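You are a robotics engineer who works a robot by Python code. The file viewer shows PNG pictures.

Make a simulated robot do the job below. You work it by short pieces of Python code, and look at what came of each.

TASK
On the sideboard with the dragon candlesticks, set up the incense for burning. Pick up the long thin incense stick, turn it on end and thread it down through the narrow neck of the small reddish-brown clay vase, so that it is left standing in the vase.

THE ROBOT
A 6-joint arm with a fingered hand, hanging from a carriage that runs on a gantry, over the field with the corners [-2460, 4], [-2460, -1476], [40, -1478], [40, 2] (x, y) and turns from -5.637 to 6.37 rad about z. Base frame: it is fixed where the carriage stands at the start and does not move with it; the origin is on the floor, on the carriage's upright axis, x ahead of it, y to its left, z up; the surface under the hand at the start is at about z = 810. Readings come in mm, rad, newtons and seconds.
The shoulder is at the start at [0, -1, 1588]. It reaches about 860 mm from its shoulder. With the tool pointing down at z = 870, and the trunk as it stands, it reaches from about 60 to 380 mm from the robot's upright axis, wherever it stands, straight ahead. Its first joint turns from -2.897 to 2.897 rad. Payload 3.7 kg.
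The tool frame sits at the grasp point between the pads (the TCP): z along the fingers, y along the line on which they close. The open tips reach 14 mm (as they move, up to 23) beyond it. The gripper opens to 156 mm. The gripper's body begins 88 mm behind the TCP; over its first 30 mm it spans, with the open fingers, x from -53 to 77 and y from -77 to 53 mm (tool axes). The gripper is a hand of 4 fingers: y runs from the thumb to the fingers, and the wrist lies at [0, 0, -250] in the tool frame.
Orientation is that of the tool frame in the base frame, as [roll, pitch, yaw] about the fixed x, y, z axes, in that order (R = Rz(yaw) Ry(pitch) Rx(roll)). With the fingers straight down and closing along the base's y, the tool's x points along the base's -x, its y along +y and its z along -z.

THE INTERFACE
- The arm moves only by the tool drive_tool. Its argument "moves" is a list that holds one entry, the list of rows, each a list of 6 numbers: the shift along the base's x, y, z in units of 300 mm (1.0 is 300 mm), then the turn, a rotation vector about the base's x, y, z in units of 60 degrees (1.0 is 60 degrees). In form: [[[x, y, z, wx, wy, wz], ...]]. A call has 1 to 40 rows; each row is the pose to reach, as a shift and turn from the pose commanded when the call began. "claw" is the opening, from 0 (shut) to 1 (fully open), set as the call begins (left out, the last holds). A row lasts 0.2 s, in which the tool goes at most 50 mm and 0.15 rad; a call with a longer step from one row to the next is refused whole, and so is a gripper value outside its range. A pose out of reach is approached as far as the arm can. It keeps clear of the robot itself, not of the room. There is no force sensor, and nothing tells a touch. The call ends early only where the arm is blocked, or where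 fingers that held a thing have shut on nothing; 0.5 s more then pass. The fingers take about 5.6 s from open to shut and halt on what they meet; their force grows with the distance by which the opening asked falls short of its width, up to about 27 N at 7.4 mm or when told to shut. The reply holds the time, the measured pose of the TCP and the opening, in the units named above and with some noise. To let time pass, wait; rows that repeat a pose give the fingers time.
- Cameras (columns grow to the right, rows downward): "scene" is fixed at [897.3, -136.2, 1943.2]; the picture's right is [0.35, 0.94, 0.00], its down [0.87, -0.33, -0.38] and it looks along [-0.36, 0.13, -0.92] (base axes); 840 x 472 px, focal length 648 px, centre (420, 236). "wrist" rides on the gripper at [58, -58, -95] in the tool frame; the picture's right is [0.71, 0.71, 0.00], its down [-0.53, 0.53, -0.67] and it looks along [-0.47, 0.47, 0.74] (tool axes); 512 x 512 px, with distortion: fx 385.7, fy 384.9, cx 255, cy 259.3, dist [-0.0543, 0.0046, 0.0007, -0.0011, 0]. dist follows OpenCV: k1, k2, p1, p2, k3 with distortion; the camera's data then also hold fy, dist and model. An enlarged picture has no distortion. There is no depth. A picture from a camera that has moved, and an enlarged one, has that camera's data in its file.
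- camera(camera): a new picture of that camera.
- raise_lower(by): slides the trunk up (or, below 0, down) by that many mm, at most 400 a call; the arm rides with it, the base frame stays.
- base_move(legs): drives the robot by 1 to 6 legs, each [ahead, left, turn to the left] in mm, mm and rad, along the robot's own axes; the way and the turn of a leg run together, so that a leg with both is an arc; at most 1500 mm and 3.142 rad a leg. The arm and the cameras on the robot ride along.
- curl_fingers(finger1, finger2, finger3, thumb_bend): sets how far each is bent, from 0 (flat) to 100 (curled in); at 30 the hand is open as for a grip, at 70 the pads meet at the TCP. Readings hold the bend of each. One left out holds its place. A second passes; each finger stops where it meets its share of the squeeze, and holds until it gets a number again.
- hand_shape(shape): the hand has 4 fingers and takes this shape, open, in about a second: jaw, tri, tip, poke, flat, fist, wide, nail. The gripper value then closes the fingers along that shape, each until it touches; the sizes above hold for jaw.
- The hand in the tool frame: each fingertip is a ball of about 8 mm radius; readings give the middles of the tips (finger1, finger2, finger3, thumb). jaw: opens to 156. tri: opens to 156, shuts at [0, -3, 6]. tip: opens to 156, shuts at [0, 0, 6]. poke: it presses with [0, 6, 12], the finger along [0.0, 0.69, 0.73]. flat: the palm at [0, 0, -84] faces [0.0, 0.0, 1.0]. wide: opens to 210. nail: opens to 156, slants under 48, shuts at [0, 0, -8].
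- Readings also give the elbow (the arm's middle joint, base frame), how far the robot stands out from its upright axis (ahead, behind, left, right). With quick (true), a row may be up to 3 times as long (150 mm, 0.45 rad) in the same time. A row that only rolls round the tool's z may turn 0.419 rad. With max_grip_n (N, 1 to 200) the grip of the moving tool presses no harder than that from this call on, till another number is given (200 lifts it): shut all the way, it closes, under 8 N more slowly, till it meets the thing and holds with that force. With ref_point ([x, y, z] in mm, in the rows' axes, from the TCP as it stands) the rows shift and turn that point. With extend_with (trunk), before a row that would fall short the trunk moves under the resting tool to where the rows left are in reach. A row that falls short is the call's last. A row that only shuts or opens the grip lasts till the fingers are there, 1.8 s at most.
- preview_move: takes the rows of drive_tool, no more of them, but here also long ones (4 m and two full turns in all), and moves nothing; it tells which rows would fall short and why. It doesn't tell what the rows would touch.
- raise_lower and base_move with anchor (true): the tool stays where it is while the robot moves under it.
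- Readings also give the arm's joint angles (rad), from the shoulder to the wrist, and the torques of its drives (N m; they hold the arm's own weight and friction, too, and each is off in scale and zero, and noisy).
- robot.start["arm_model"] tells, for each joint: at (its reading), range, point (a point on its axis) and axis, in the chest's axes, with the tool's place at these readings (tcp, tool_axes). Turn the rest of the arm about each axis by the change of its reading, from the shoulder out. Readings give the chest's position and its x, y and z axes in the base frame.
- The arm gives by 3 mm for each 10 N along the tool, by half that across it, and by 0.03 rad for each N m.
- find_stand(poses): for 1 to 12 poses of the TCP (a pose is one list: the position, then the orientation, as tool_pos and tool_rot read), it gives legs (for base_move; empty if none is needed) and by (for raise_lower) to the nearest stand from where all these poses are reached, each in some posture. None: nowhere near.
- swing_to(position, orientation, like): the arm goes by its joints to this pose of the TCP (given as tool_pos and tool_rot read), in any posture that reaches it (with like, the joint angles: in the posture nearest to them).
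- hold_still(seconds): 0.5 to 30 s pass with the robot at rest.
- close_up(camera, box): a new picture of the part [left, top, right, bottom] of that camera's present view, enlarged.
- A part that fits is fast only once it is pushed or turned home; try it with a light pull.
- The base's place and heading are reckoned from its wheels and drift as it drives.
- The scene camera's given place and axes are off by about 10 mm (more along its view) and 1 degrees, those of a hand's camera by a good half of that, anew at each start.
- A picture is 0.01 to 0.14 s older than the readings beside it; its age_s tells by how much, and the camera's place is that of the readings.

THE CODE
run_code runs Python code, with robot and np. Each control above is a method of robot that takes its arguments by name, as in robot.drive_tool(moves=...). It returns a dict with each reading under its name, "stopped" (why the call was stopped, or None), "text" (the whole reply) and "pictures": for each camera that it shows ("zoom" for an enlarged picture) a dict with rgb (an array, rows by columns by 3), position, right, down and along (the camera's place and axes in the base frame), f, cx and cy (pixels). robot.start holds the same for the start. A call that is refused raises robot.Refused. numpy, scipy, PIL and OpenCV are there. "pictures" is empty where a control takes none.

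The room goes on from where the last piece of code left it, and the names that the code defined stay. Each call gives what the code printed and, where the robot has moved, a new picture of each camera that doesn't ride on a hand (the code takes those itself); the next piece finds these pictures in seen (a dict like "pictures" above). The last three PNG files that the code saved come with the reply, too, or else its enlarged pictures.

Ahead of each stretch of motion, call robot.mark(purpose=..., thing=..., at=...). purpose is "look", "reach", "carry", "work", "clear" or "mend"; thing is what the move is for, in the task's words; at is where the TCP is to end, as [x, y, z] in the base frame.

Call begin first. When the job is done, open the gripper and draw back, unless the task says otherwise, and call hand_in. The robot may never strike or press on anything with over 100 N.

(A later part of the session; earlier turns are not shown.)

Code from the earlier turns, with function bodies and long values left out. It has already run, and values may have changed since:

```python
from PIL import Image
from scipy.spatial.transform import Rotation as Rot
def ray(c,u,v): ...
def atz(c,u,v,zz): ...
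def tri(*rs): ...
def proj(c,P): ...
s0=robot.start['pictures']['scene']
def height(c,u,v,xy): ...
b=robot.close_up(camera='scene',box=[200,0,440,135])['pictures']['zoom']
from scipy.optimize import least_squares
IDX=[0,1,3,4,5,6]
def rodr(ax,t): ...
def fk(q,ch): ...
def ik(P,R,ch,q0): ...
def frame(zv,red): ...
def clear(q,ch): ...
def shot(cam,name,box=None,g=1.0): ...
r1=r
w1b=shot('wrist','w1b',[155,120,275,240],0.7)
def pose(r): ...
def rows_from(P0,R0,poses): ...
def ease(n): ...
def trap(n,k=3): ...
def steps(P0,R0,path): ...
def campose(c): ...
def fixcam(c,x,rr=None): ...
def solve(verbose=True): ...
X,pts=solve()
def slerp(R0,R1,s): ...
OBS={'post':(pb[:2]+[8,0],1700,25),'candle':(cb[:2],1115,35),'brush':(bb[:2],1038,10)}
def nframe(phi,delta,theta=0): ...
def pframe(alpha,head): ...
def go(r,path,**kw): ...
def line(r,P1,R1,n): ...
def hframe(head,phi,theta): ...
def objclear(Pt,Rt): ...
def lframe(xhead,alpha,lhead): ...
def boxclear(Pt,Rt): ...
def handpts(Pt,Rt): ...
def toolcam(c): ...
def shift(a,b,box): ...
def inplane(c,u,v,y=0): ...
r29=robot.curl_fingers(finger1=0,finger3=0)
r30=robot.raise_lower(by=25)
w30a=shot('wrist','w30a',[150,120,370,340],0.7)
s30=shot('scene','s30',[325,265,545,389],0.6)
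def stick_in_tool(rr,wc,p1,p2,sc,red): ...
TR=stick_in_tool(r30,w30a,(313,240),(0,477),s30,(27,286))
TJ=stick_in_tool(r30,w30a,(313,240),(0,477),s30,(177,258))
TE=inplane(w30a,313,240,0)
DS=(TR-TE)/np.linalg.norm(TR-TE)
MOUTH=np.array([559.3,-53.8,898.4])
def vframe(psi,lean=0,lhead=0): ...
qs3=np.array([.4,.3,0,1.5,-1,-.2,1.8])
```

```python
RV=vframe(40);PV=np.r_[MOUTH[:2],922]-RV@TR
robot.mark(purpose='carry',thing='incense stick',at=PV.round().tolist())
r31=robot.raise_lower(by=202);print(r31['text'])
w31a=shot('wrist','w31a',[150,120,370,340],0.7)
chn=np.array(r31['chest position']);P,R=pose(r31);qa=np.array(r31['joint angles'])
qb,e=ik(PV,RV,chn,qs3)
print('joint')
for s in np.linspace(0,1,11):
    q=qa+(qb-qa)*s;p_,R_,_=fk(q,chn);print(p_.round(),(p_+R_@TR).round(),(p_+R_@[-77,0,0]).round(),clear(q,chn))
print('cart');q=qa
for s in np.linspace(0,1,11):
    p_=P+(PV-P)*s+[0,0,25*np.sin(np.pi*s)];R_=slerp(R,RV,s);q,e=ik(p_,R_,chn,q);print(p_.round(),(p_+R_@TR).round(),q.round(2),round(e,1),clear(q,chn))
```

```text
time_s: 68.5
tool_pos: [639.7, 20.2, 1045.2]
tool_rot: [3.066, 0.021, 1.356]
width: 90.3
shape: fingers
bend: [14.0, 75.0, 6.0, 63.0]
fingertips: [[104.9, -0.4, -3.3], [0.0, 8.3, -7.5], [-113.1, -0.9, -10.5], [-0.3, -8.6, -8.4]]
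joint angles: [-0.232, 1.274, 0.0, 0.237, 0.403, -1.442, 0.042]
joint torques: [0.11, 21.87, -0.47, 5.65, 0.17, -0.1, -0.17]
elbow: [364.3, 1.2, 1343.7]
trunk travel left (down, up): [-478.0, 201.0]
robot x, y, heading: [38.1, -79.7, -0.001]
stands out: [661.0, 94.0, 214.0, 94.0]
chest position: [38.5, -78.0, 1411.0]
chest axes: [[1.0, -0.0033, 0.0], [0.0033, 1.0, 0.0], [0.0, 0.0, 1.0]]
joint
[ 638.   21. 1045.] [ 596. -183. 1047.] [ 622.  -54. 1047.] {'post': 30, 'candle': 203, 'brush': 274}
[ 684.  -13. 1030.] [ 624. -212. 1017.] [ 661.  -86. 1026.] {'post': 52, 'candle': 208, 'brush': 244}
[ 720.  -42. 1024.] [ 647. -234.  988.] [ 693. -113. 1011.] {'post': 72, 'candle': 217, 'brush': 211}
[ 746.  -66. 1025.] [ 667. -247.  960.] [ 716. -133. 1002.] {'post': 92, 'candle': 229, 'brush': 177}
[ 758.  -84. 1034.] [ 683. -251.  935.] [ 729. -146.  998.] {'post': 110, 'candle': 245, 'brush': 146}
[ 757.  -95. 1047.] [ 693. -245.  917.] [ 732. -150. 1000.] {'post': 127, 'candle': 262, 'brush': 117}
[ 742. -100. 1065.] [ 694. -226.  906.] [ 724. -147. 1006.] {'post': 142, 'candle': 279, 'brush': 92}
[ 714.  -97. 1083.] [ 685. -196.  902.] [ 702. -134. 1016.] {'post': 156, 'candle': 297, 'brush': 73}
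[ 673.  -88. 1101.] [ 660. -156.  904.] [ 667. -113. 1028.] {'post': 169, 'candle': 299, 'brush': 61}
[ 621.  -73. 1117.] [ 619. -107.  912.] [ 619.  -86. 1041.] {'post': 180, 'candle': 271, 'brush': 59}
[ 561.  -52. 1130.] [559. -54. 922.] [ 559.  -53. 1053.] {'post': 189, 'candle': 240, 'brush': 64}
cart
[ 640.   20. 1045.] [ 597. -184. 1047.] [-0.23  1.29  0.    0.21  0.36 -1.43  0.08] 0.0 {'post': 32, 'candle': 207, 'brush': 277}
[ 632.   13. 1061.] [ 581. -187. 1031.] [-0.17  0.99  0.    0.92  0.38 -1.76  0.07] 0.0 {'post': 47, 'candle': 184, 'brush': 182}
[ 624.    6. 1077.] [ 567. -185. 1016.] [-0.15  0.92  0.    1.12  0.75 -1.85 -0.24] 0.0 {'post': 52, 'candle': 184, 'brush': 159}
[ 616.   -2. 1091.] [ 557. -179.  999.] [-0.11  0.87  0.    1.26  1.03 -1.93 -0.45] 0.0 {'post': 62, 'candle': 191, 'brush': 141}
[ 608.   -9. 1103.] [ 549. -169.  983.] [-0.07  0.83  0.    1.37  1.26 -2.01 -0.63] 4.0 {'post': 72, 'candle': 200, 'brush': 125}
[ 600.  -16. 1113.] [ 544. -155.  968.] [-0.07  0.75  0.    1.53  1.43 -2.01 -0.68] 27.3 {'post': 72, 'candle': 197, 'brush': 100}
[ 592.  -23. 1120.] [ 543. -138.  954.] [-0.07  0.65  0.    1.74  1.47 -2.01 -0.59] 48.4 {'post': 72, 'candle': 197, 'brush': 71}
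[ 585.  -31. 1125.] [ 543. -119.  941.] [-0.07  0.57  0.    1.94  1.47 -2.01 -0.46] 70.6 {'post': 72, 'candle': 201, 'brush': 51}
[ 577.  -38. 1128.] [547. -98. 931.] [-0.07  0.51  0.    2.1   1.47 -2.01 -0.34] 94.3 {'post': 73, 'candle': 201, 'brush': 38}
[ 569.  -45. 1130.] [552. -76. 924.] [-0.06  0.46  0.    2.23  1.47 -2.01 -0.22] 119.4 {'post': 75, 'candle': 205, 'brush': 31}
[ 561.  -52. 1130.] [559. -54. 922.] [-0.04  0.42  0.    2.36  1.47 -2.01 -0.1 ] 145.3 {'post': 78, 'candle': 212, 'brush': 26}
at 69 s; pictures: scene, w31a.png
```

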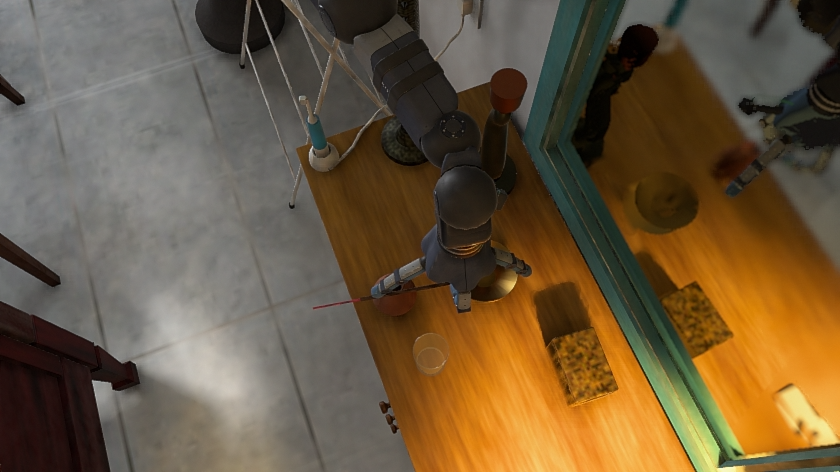

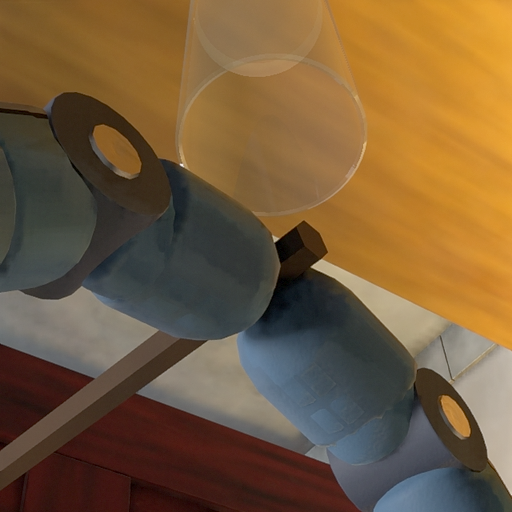

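```python
def qpath(x,s):
    q=qa+(qb-qa)*s;q[IDX]+=x[:6]*np.sin(np.pi*s)+x[6:]*np.sin(2*np.pi*s);return q
def clearf(q,ch):
    p,r,pts=fk(q,ch);chain=[pts[1],pts[3],pts[4],pts[5],p-r[:,2]*90]
    S=np.vstack([np.linspace(chain[i],chain[i+1],15) for i in range(4)])
    return np.array([(np.sqrt(np.maximum(np.linalg.norm(S[:,:2]-xy,axis=1)-rad,0)**2+np.maximum(S[:,2]-top,0)**2)-55).min() for xy,top,rad in OBS.values()])
def cost(x):
    out=[x*30]
    for s in np.linspace(0.05,0.95,13):
        q=qpath(x,s);p_,R_,_=fk(q,chn);red=p_+R_@TR;com=p_+R_@[-77,0,0]
        out+=[(p_-(P+(PV-P)*s))*0.15,Rot.from_matrix(R_@slerp(R,RV,s).T).as_rotvec()*15,[max(0,-65-com[1]),max(0,922+25*np.sin(np.pi*s)-red[2]),200*max(0,-1.44+0.6*s-q[5])],np.maximum(0,32-clearf(q,chn))]
    return np.concatenate(out)
xs=least_squares(cost,np.zeros(12)).x
for s in np.linspace(0,1,11):
    q=qpath(xs,s);p_,R_,_=fk(q,chn);print(p_.round(),(p_+R_@TR).round(),(p_+R_@[-77,0,0]).round(),q.round(2),clear(q,chn))
p0,R0_,_=fk(qa,chn);off=P-p0;dR=Rot.from_matrix(R@R0_.T).as_rotvec()
path=[]
for s in trap(26,6):
    p_,R_,_=fk(qpath(xs,s),chn);path.append((p_+off*(1-s),Rot.from_rotvec(dR*(1-s)).as_matrix()@R_))
print(steps(P,R,path));print(robot.preview_move(moves=[rows_from(P,R,path)])['text'])
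```

```text
[ 638.   21. 1045.] [ 596. -183. 1047.] [ 622.  -54. 1047.] [-0.23  1.27  0.    0.24  0.4  -1.44  0.04] {'post': 30, 'candle': 203, 'brush': 274}
[ 641.   12. 1040.] [ 606. -193. 1032.] [ 628.  -64. 1038.] [-0.14  1.31  0.    0.13 -0.04 -1.39  0.36] {'post': 54, 'candle': 221, 'brush': 282}
[ 642.   10. 1038.] [ 611. -194. 1009.] [ 630.  -65. 1028.] [-0.05  1.32  0.    0.09 -0.45 -1.31  0.65] {'post': 77, 'candle': 227, 'brush': 283}
[ 653.   10. 1044.] [ 626. -187.  982.] [ 642.  -63. 1022.] [ 0.05  1.28  0.    0.18 -0.82 -1.19  0.91] {'post': 101, 'candle': 238, 'brush': 270}
[ 666.    5. 1059.] [ 648. -177.  960.] [ 659.  -63. 1023.] [ 0.16  1.17  0.    0.39 -1.11 -1.03  1.12] {'post': 123, 'candle': 253, 'brush': 240}
[ 666.   -5. 1079.] [ 664. -167.  948.] [ 664.  -65. 1031.] [ 0.26  1.02  0.    0.69 -1.33 -0.84  1.29] {'post': 143, 'candle': 261, 'brush': 195}
[ 644.  -14. 1099.] [ 660. -153.  944.] [ 649.  -66. 1042.] [ 0.36  0.85  0.    1.02 -1.45 -0.64  1.43] {'post': 159, 'candle': 256, 'brush': 144}
[ 611.  -19. 1115.] [ 637. -132.  942.] [ 619.  -61. 1051.] [ 0.44  0.68  0.    1.29 -1.5  -0.47  1.55] {'post': 171, 'candle': 243, 'brush': 102}
[ 582.  -23. 1126.] [ 607. -106.  937.] [ 590.  -54. 1056.] [ 0.5   0.53  0.    1.48 -1.48 -0.32  1.67] {'post': 179, 'candle': 233, 'brush': 75}
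[ 567.  -33. 1132.] [580. -79. 929.] [ 571.  -50. 1057.] [ 0.55  0.41  0.    1.56 -1.41 -0.21  1.78] {'post': 185, 'candle': 232, 'brush': 65}
[ 561.  -52. 1130.] [559. -54. 922.] [ 559.  -53. 1053.] [ 0.59  0.32  0.    1.59 -1.31 -0.12  1.9 ] {'post': 189, 'candle': 240, 'brush': 64}
(np.float64(17.99269968525034), 0.11464809466986485)
would fall short: row 16, 17, 18, 19, 20, 21 (row 16: joint 4 at its end (1 is at the shoulder); short by 14.0 mm and 0.07 rad; another posture of the arm reaches the last pose; with extend_with the robot looks for a place from which the rows are in reach)
fingertips at the last pose, as now bent (base frame): [[561.0, -54.0, 1236.0], [560.0, -64.0, 1131.0], [550.0, -60.0, 1018.0], [548.0, -52.0, 1131.0]]
at 69 s; pictures: scene
```

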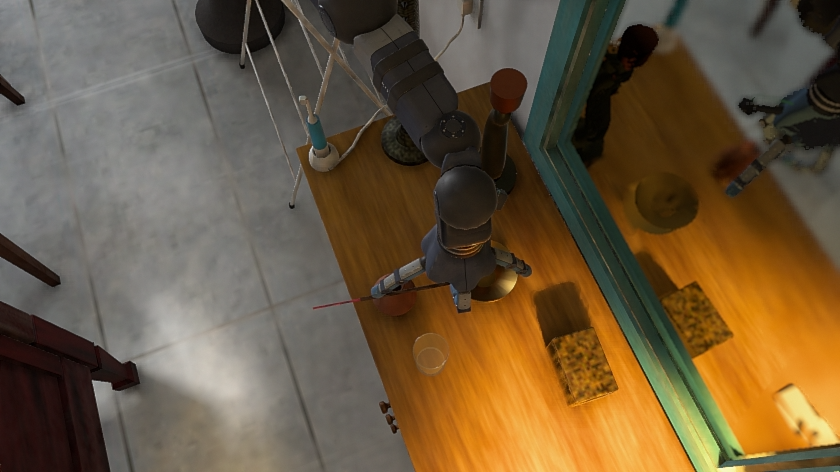

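```python
def cost(x):
    out=[x*30]
    for s in np.linspace(0.05,0.95,13):
        q=qpath(x,s);p_,R_,_=fk(q,chn);red=p_+R_@TR;com=p_+R_@[-77,0,0]
        out+=[(p_-(P+(PV-P)*s))*0.1,Rot.from_matrix(R_@slerp(R,RV,s).T).as_rotvec()*15,[max(0,-70-com[1]),max(0,922+25*np.sin(np.pi*s)-red[2]),400*max(0,-1.44+0.8*s-q[5]),1500*max(0,-1.32-q[4]),600*max(0,0.24+0.9*s-q[3])],np.maximum(0,32-clearf(q,chn))]
    return np.concatenate(out)
xs=least_squares(cost,np.zeros(12)).x
for s in np.linspace(0,1,11):
    q=qpath(xs,s);p_,R_,_=fk(q,chn);print(p_.round(),(p_+R_@TR).round(),(p_+R_@[-77,0,0]).round(),q.round(2),clear(q,chn))
path=[]
for s in trap(26,6):
    p_,R_,_=fk(qpath(xs,s),chn);path.append((p_+off*(1-s),Rot.from_rotvec(dR*(1-s)).as_matrix()@R_))
print(steps(P,R,path));print(robot.preview_move(moves=[rows_from(P,R,path)])['text'])
```

```text
[ 638.   21. 1045.] [ 596. -183. 1047.] [ 622.  -54. 1047.] [-0.23  1.27  0.    0.24  0.4  -1.44  0.04] {'post': 30, 'candle': 203, 'brush': 274}
[ 666.   15. 1027.] [ 627. -190. 1015.] [ 651.  -61. 1023.] [-0.16  1.2   0.    0.33  0.07 -1.36  0.29] {'post': 49, 'candle': 208, 'brush': 249}
[ 687.   12. 1017.] [ 652. -190.  984.] [ 673.  -63. 1006.] [-0.08  1.11  0.    0.46 -0.25 -1.27  0.54] {'post': 69, 'candle': 217, 'brush': 220}
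[ 704.    9. 1022.] [ 673. -187.  959.] [ 692.  -63. 1000.] [ 0.    1.01  0.    0.64 -0.55 -1.16  0.78] {'post': 89, 'candle': 230, 'brush': 185}
[ 710.    2. 1043.] [ 687. -181.  947.] [ 700.  -66. 1008.] [ 0.1   0.9   0.    0.86 -0.81 -1.03  1.01] {'post': 111, 'candle': 248, 'brush': 147}
[ 698.   -8. 1072.] [ 688. -173.  946.] [ 693.  -69. 1026.] [ 0.2   0.78  0.    1.1  -1.01 -0.87  1.22] {'post': 131, 'candle': 259, 'brush': 112}
[ 669.  -17. 1100.] [ 673. -159.  948.] [ 670.  -70. 1044.] [ 0.3   0.66  0.    1.32 -1.17 -0.71  1.41] {'post': 149, 'candle': 253, 'brush': 83}
[ 634.  -24. 1119.] [ 646. -138.  946.] [ 637.  -66. 1055.] [ 0.38  0.55  0.    1.49 -1.26 -0.55  1.57] {'post': 163, 'candle': 242, 'brush': 65}
[ 602.  -30. 1129.] [ 615. -112.  938.] [ 605.  -60. 1058.] [ 0.46  0.46  0.    1.58 -1.31 -0.39  1.7 ] {'post': 174, 'candle': 235, 'brush': 59}
[ 578.  -39. 1131.] [585. -83. 928.] [ 580.  -55. 1056.] [ 0.53  0.38  0.    1.61 -1.32 -0.25  1.81] {'post': 182, 'candle': 235, 'brush': 60}
[ 561.  -52. 1130.] [559. -54. 922.] [ 559.  -53. 1053.] [ 0.59  0.32  0.    1.59 -1.31 -0.12  1.9 ] {'post': 189, 'candle': 240, 'brush': 64}
(np.float64(20.107826566282874), 0.10511475659220737)
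every row is in reach
fingertips at the last pose, as now bent (base frame): [[561.0, -54.0, 1236.0], [560.0, -64.0, 1131.0], [550.0, -60.0, 1018.0], [548.0, -52.0, 1131.0]]
at 69 s; pictures: scene
```

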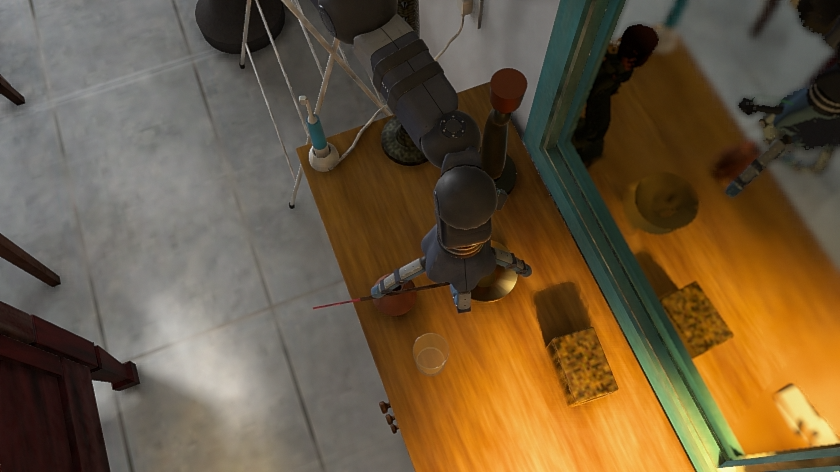

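```python
robot.mark(purpose='carry',thing='incense stick',at=PV.round().tolist())
r32=go(r31,path);print(r32['fingertips'],r32['shape'])
w32=shot('wrist','w32',None,0.7)
s32=shot('scene','s32',[320,205,490,325],0.6)
m32=shot('scene','m32',[680,0,840,200],0.6)
```

```text
aim [ 561.016  -52.284 1130.306] got [560.4, -53.1, 1129.3] rot err [-0.002 -0.001 -0.   ] None 90.3 [0.586, 0.321, 0.0, 1.587, -1.312, -0.115, 1.899]
[[105.4, -0.2, -3.7], [0.0, 8.3, -7.5], [-113.1, -0.9, -10.5], [-0.3, -8.6, -8.4]] fingers
at 74 s; pictures: scene, w32.png, s32.png, m32.png
```

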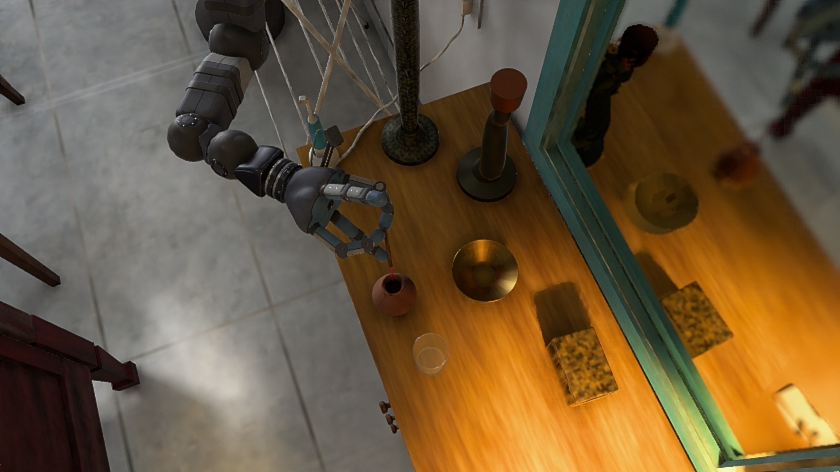

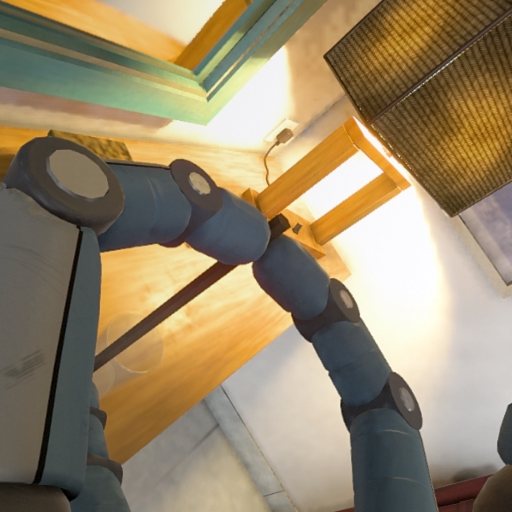

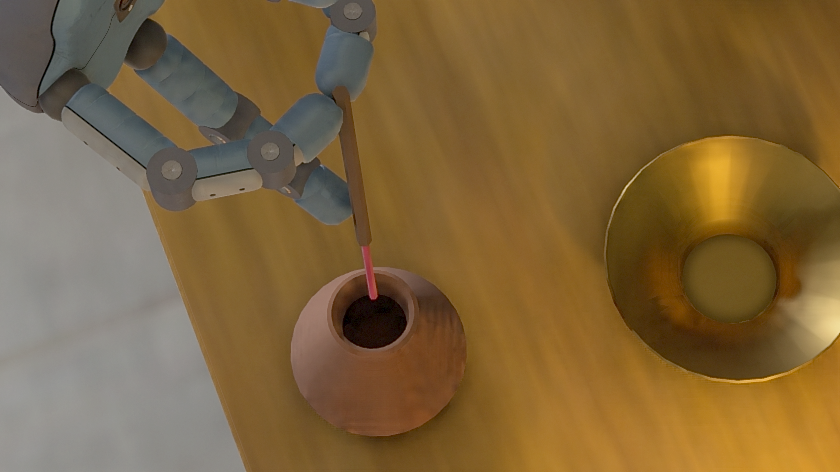

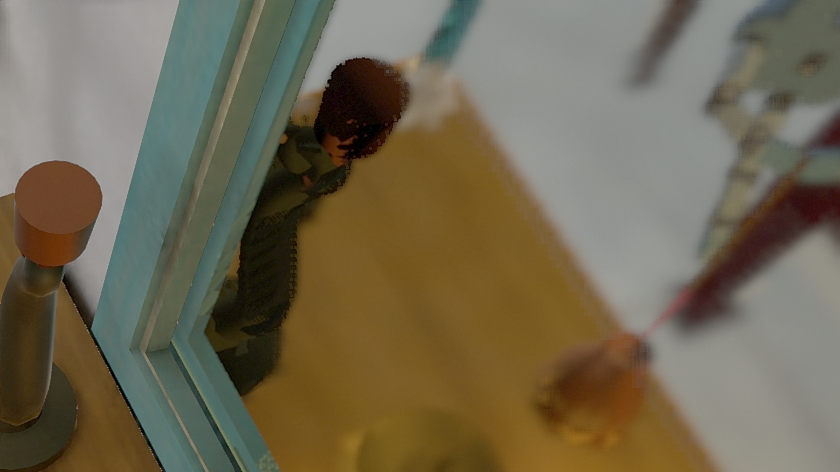

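```python
P,R=pose(r32);c=fixcam(s32,X)
pred=P+R@TR;seen_tip=atz(c,374,296,pred[2]);print(pred,seen_tip,atz(c,372,311,898.4),atz(c,364,240,pred[2]+69))
s32b=shot('scene','s32b',[360,245,430,320],0.5)
w32a=shot('wrist','w32a',[150,120,370,340],0.7)
```

```text
[558.926 -55.015 920.995] [560.169 -52.226 920.995] [558.783 -53.812 898.4  ] [559.465 -52.557 989.995]
at 74 s; pictures: s32b.png, w32a.png
```

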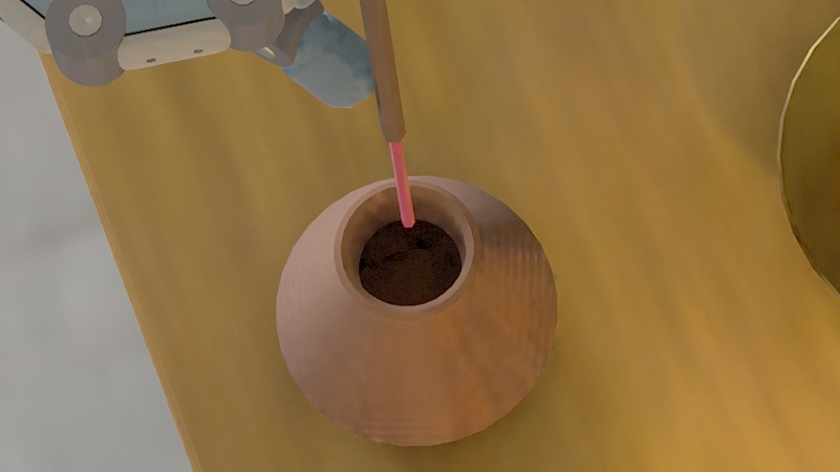

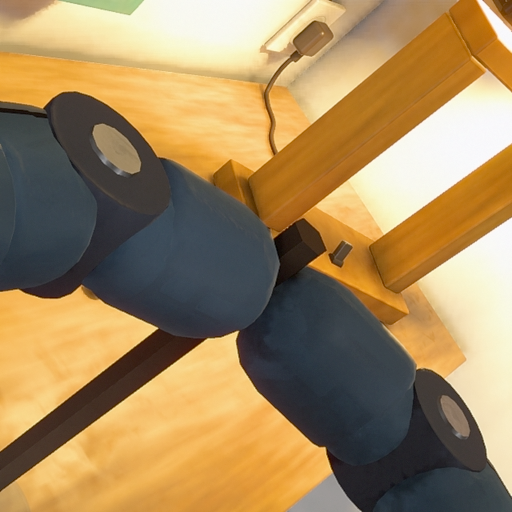

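```python
print('foot radius',np.linalg.norm(atz(fixcam(w1b,X,r1),265,44,812)[:2]-MOUTH[:2]))
TR2=R.T@(seen_tip-P);M=np.array([559.0,-53.8,0]);lh=130;hv=np.array([np.cos(np.radians(lh)),np.sin(np.radians(lh)),0]);ax=np.array([-hv[1],hv[0],0])
path=[]
for s in trap(18,4):
    zt=seen_tip[2]+(820-seen_tip[2])*s;u=np.clip((s-0.4)/0.6,0,1);u=u*u
    k=min(1,s/0.15);tip=np.r_[(seen_tip+(M-seen_tip)*k)[:2],zt]-9.5*u*hv
    R_=Rot.from_rotvec(np.radians(15)*u*ax).as_matrix()@R;path.append((tip-R_@TR2,R_))
print(steps(P,R,path),path[-1][0]+path[-1][1]@np.array(r32['fingertips'][2]))
q,e=ik(*path[-1],chn,qs3);print(q,e,clear(q,chn))
robot.mark(purpose='carry',thing='incense stick',at=path[-1][0].round().tolist())
r33=go(r32,path);print(r33['fingertips'],r33['joint torques'])
w33=shot('wrist','w33',None,0.7)
w33a=shot('wrist','w33a',[150,120,370,340],0.7)
s33=shot('scene','s33',[345,225,455,325],0.5)
```

```text
foot radius 28.63342276510911
(np.float64(11.220724111414052), 0.045249276903556734) [538.438 -50.533 912.112]
[ 0.55   0.185  0.     1.285 -1.24   0.009  1.218] 1.747840268510982e-13 {'post': 171, 'candle': 201, 'brush': 40}
aim [ 530.665  -20.63  1021.419] got [530.0, -18.9, 1022.9] rot err [0.002 0.005 0.001] None 90.3 [0.546, 0.187, 0.0, 1.292, -1.241, 0.003, 1.23]
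[[105.4, -0.2, -3.7], [0.0, 8.3, -7.5], [-113.1, -0.9, -10.5], [-0.3, -8.6, -8.4]] [-0.09, 10.1, -0.17, 5.66, -0.02, 1.05, -0.08]
at 78 s; pictures: scene, w33.png, w33a.png, s33.png
```

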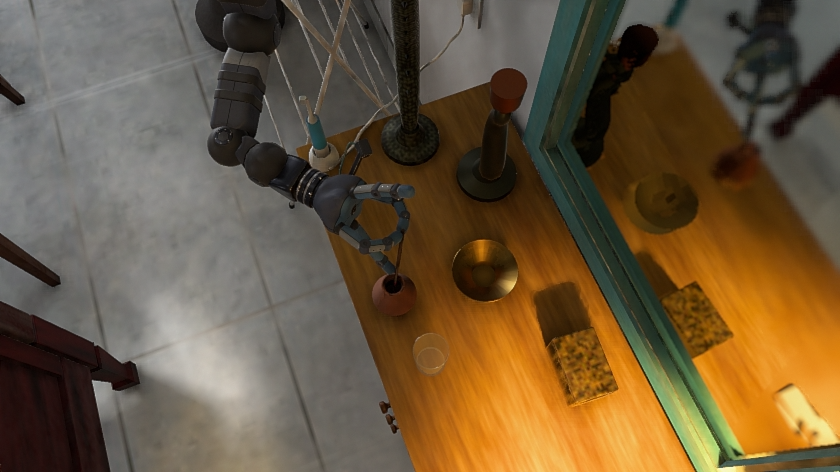

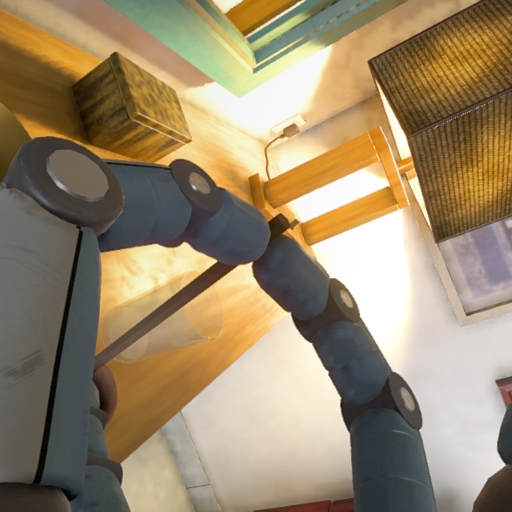

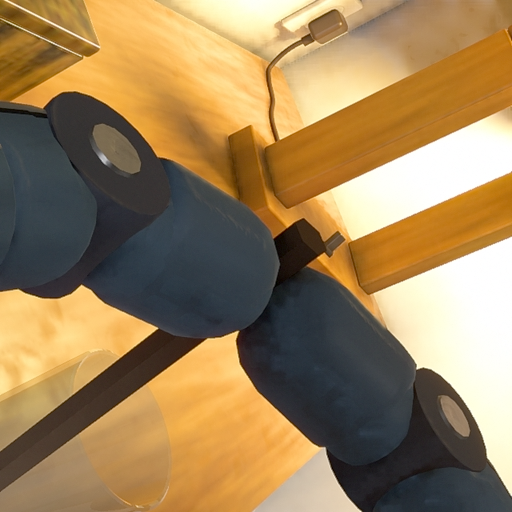

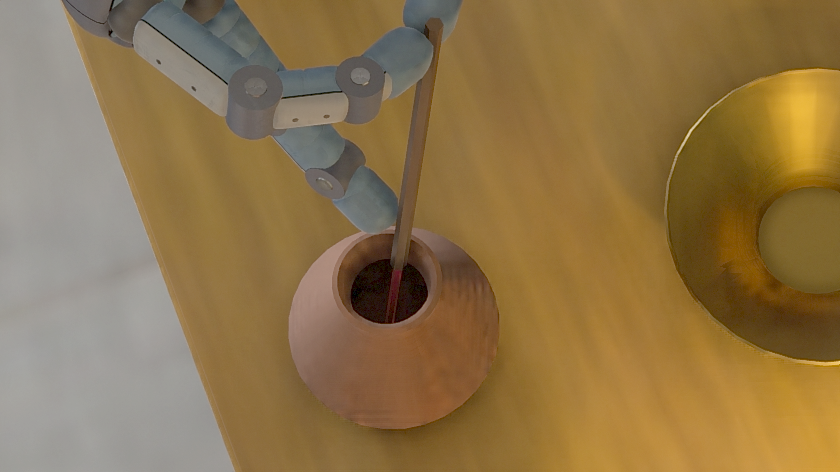

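```python
P,R=pose(r33);tip=P+R@TR2;print(tip,(tip-M)@hv,(tip-M)@ax)
tip1=M-16*hv;tip1[2]=819.5
path=[]
for s in ease(4):
    R_=Rot.from_rotvec(np.radians(5.5)*s*ax).as_matrix()@R;path.append((tip+(tip1-tip)*s-R_@TR2,R_))
print(path[-1][0]+path[-1][1]@np.array(r33['fingertips'][2]))
q,e=ik(*path[-1],chn,qs3);print(clear(q,chn));assert min(clear(q,chn).values())>20
robot.mark(purpose='carry',thing='incense stick',at=path[-1][0].round().tolist())
r34=go(r33,path)
robot.mark(purpose='clear',thing='incense stick',at=path[-1][0].round().tolist())
r35=robot.drive_tool(moves=[[[0,0,0,0,0,0]]],claw=0.2,max_grip_n=10);print(r35['text'])
w35=shot('wrist','w35',None,0.7)
s35=shot('scene','s35',[345,215,465,325],0.5)
```

```text
[563.505 -58.93  821.24 ] -6.825769898433071 -0.15389632262479158
[537.439 -49.024 908.958]
{'post': 159, 'candle': 190, 'brush': 36}
aim [ 523.51   -11.405 1015.228] got [524.6, -12.5, 1015.2] rot err [ 0.004 -0.002 -0.001] None 90.3 [0.538, 0.161, 0.0, 1.292, -1.232, 0.019, 1.11]
time_s: 80.6
tool_pos: [524.2, -12.5, 1015.0]
tool_rot: [1.633, -1.222, 2.201]
width: 30.2
shape: nail
bend: [1.0, 67.0, 5.0, 56.0]
fingertips: [[114.3, -0.8, -10.9], [-0.5, 22.3, -8.4], [-114.0, 0.2, -11.8], [0.2, -24.8, -8.6]]
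joint angles: [0.539, 0.159, 0.0, 1.292, -1.232, 0.019, 1.11]
joint torques: [0.39, 9.63, -0.48, 5.23, -0.17, 1.07, -0.05]
elbow: [116.0, -123.0, 1081.7]
joints allow a turn about the tool's z of: [1.745, -4.014]
trunk travel left (down, up): [-478.0, 201.0]
robot x, y, heading: [38.1, -79.7, -0.001]
stands out: [514.0, 94.0, 103.0, 193.0]
chest position: [38.5, -78.0, 1411.0]
chest axes: [[1.0, -0.0033, 0.0], [0.0033, 1.0, 0.0], [0.0, 0.0, 1.0]]
at 81 s; pictures: scene, w35.png, s35.png
```

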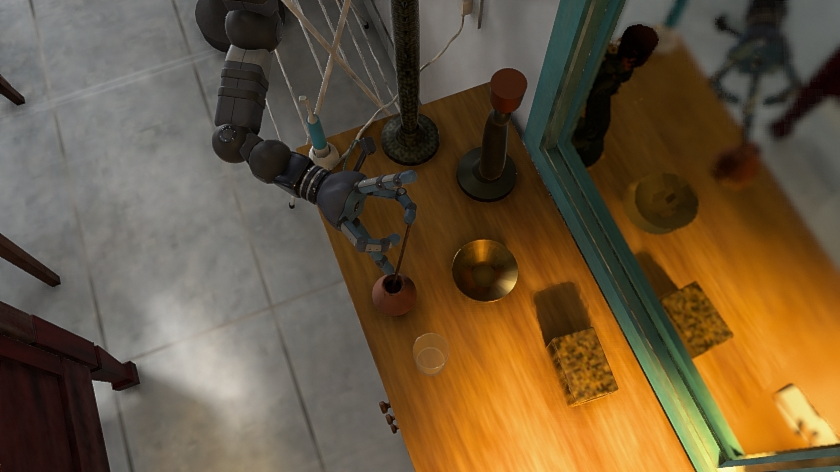

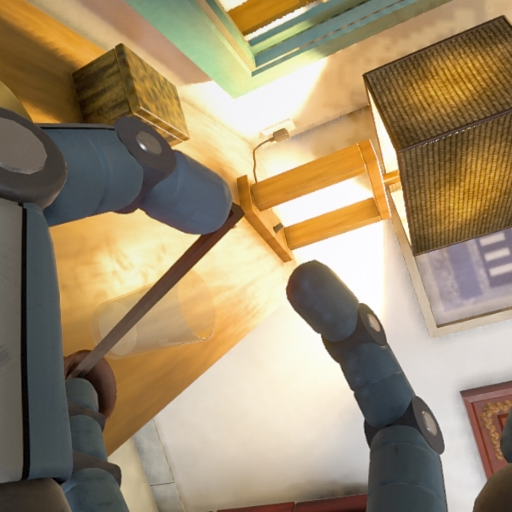

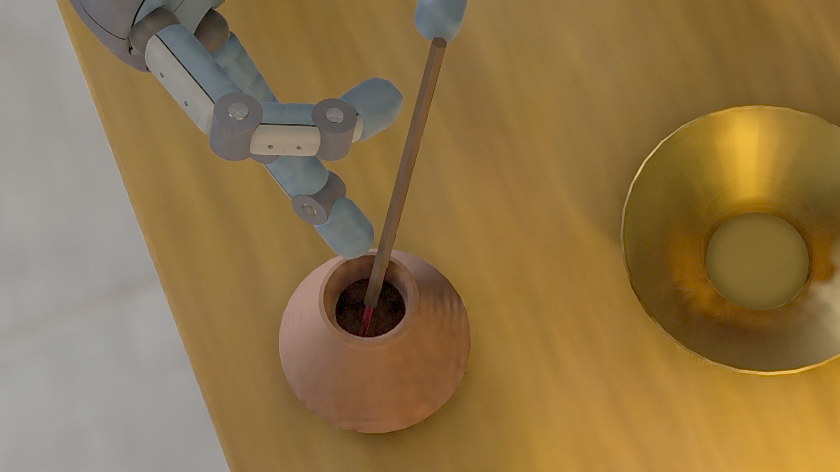

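```python
P,R=pose(r35);back=-R[:,2];Rb=Rot.from_euler('z',np.radians(-4)).as_matrix()@R
Pb=P+60*back+[0,0,85]
path=[(P,R),(P+1*back,R)]
for s in ease(16): path.append((P+back*(1+59*s)+[0,0,85*s**1.3],slerp(R,Rb,s*s)))
for p_,R_ in path[::3]+path[-1:]:
    q,e=ik(p_,R_,chn,qs3);print(q.round(2),round(e,1),clear(q,chn));assert min(clear(q,chn).values())>15
robot.mark(purpose='clear',thing='incense stick',at=Pb.round().tolist())
r36=go(r35,path,claw=1.0)
w36=shot('wrist','w36',None,0.7)
s36=shot('scene','s36',[345,205,465,325],0.5)
```

```text
[ 0.54  0.16  0.    1.29 -1.22  0.02  1.11] 0.0 {'post': 160, 'candle': 191, 'brush': 36}
[ 0.55  0.15  0.    1.31 -1.24  0.02  1.12] 0.0 {'post': 160, 'candle': 192, 'brush': 38}
[ 0.58  0.13  0.    1.39 -1.27 -0.01  1.17] 0.0 {'post': 160, 'candle': 197, 'brush': 45}
[ 0.64  0.09  0.    1.55 -1.31 -0.04  1.29] 0.0 {'post': 159, 'candle': 205, 'brush': 56}
[ 0.69  0.06  0.    1.72 -1.35 -0.07  1.42] 0.0 {'post': 157, 'candle': 212, 'brush': 59}
[ 0.73  0.04  0.    1.84 -1.37 -0.08  1.52] 0.0 {'post': 155, 'candle': 217, 'brush': 64}
[ 0.74  0.03  0.    1.87 -1.38 -0.09  1.55] 0.0 {'post': 155, 'candle': 218, 'brush': 66}
aim [ 477.885  -50.622 1101.275] got [479.2, -50.1, 1103.0] rot err [-0.009 -0.003  0.007] None 155.9 [0.738, 0.042, 0.0, 1.869, -1.384, -0.089, 1.548]
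at 87 s; pictures: scene, w36.png, s36.png
```

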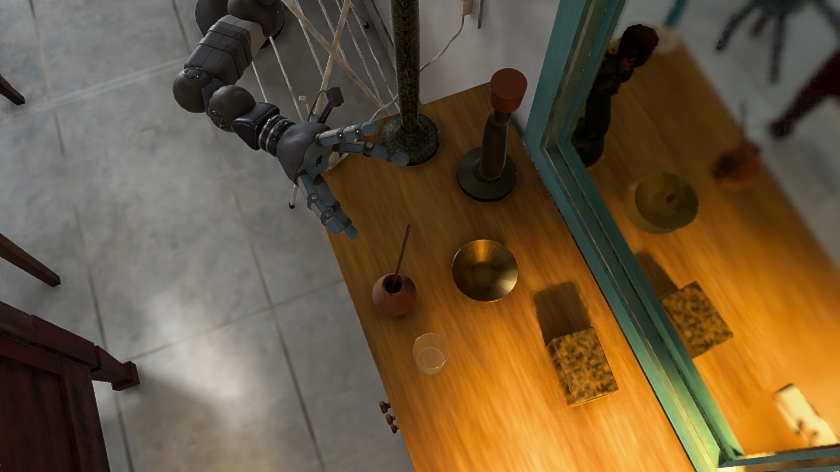

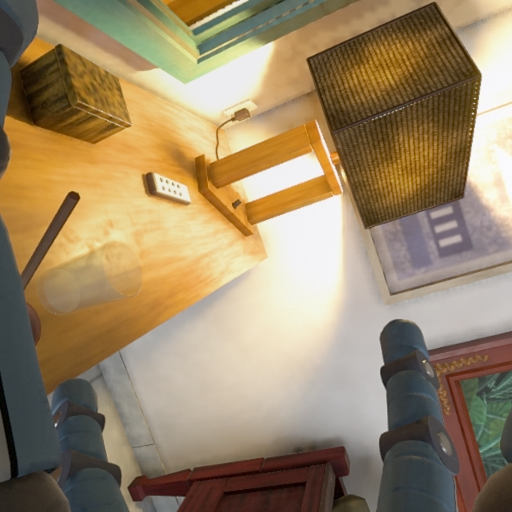

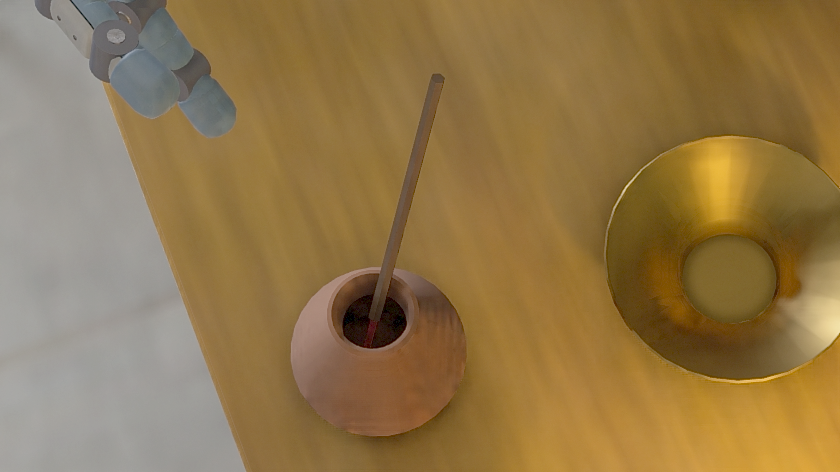

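```python
c=fixcam(s36,X);top,err=tri(ray(c,438,78),ray(fixcam(w36,X,r36),74,197));print('top',top,err,'earlier',atz(fixcam(s35,X),440,43,top[2]))
o,d=ray(c,374,318);ts=np.linspace(1000,1250,2501);Q=o+ts[:,None]*d;j=Q[np.abs(np.linalg.norm(Q-top,axis=1)-148.5).argmin()]
dv=(j-top)/np.linalg.norm(j-top);print('foot',top+218*dv,'lean',np.degrees(np.arccos(-dv[2])),'mouth',atz(c,372,311,898.4))
sn=shot('scene','sn')
df=np.abs(sn['rgb'].astype(int)-s0['rgb'].astype(int)).max(2)
Image.fromarray(np.clip(df*4,0,255).astype('uint8')).save('diff.png')
```

```text
top [ 515.059   -4.17  1012.98 ] [1.2624278533052007, 1.262427853305191] earlier [ 515.129   -2.914 1012.98 ]
foot [574.853 -75.555 815.869] lean 25.287234020254264 mouth [558.783 -53.812 898.4  ]
at 87 s; pictures: sn.png, diff.png
```

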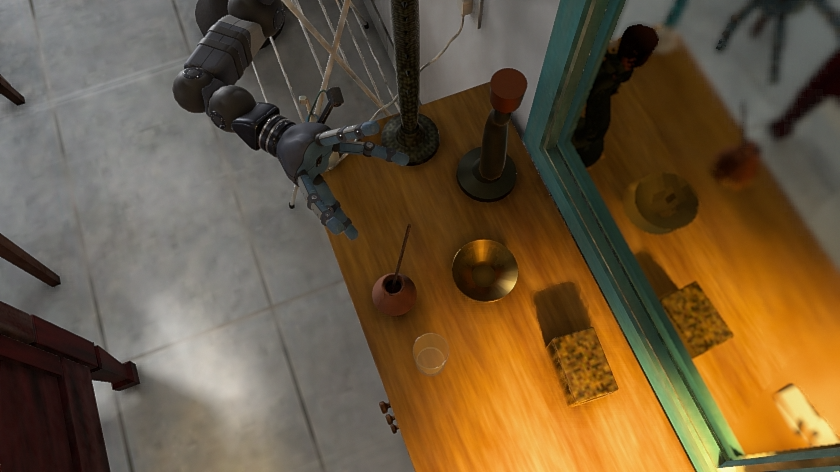

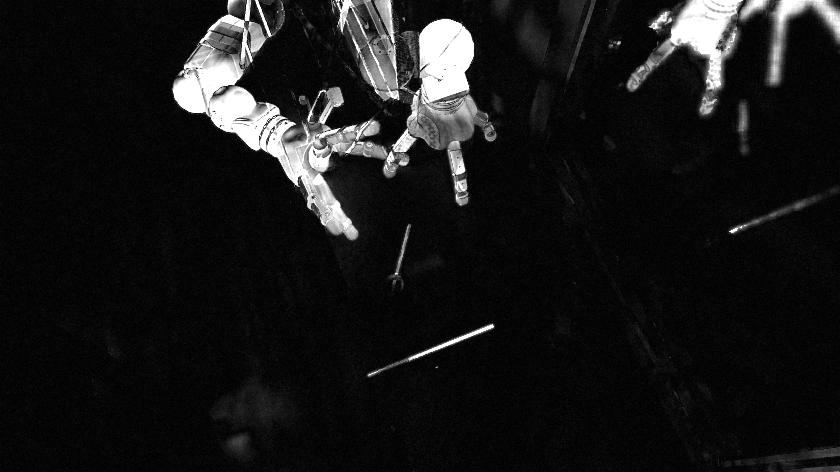

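```python
b2=shot('scene','b2',[200,0,440,135],0.6)
g=lambda c:np.clip((c['rgb'][300:440,300:460]/255.)**0.6*255,0,255).astype('uint8')
Image.fromarray(np.hstack([g(b),g(b2)])).resize((960,420)).save('cmp.png')
```

```text
at 87 s; pictures: b2.png, cmp.png
```

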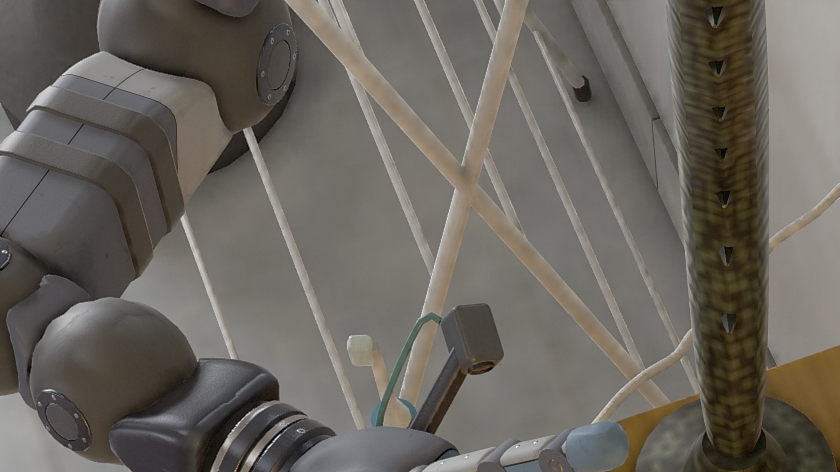

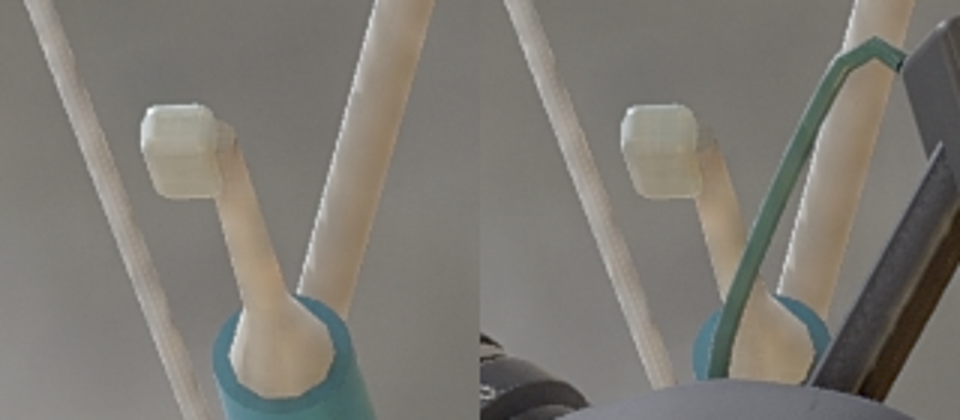

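Request:
hand_in()

```text
Handed in.
```

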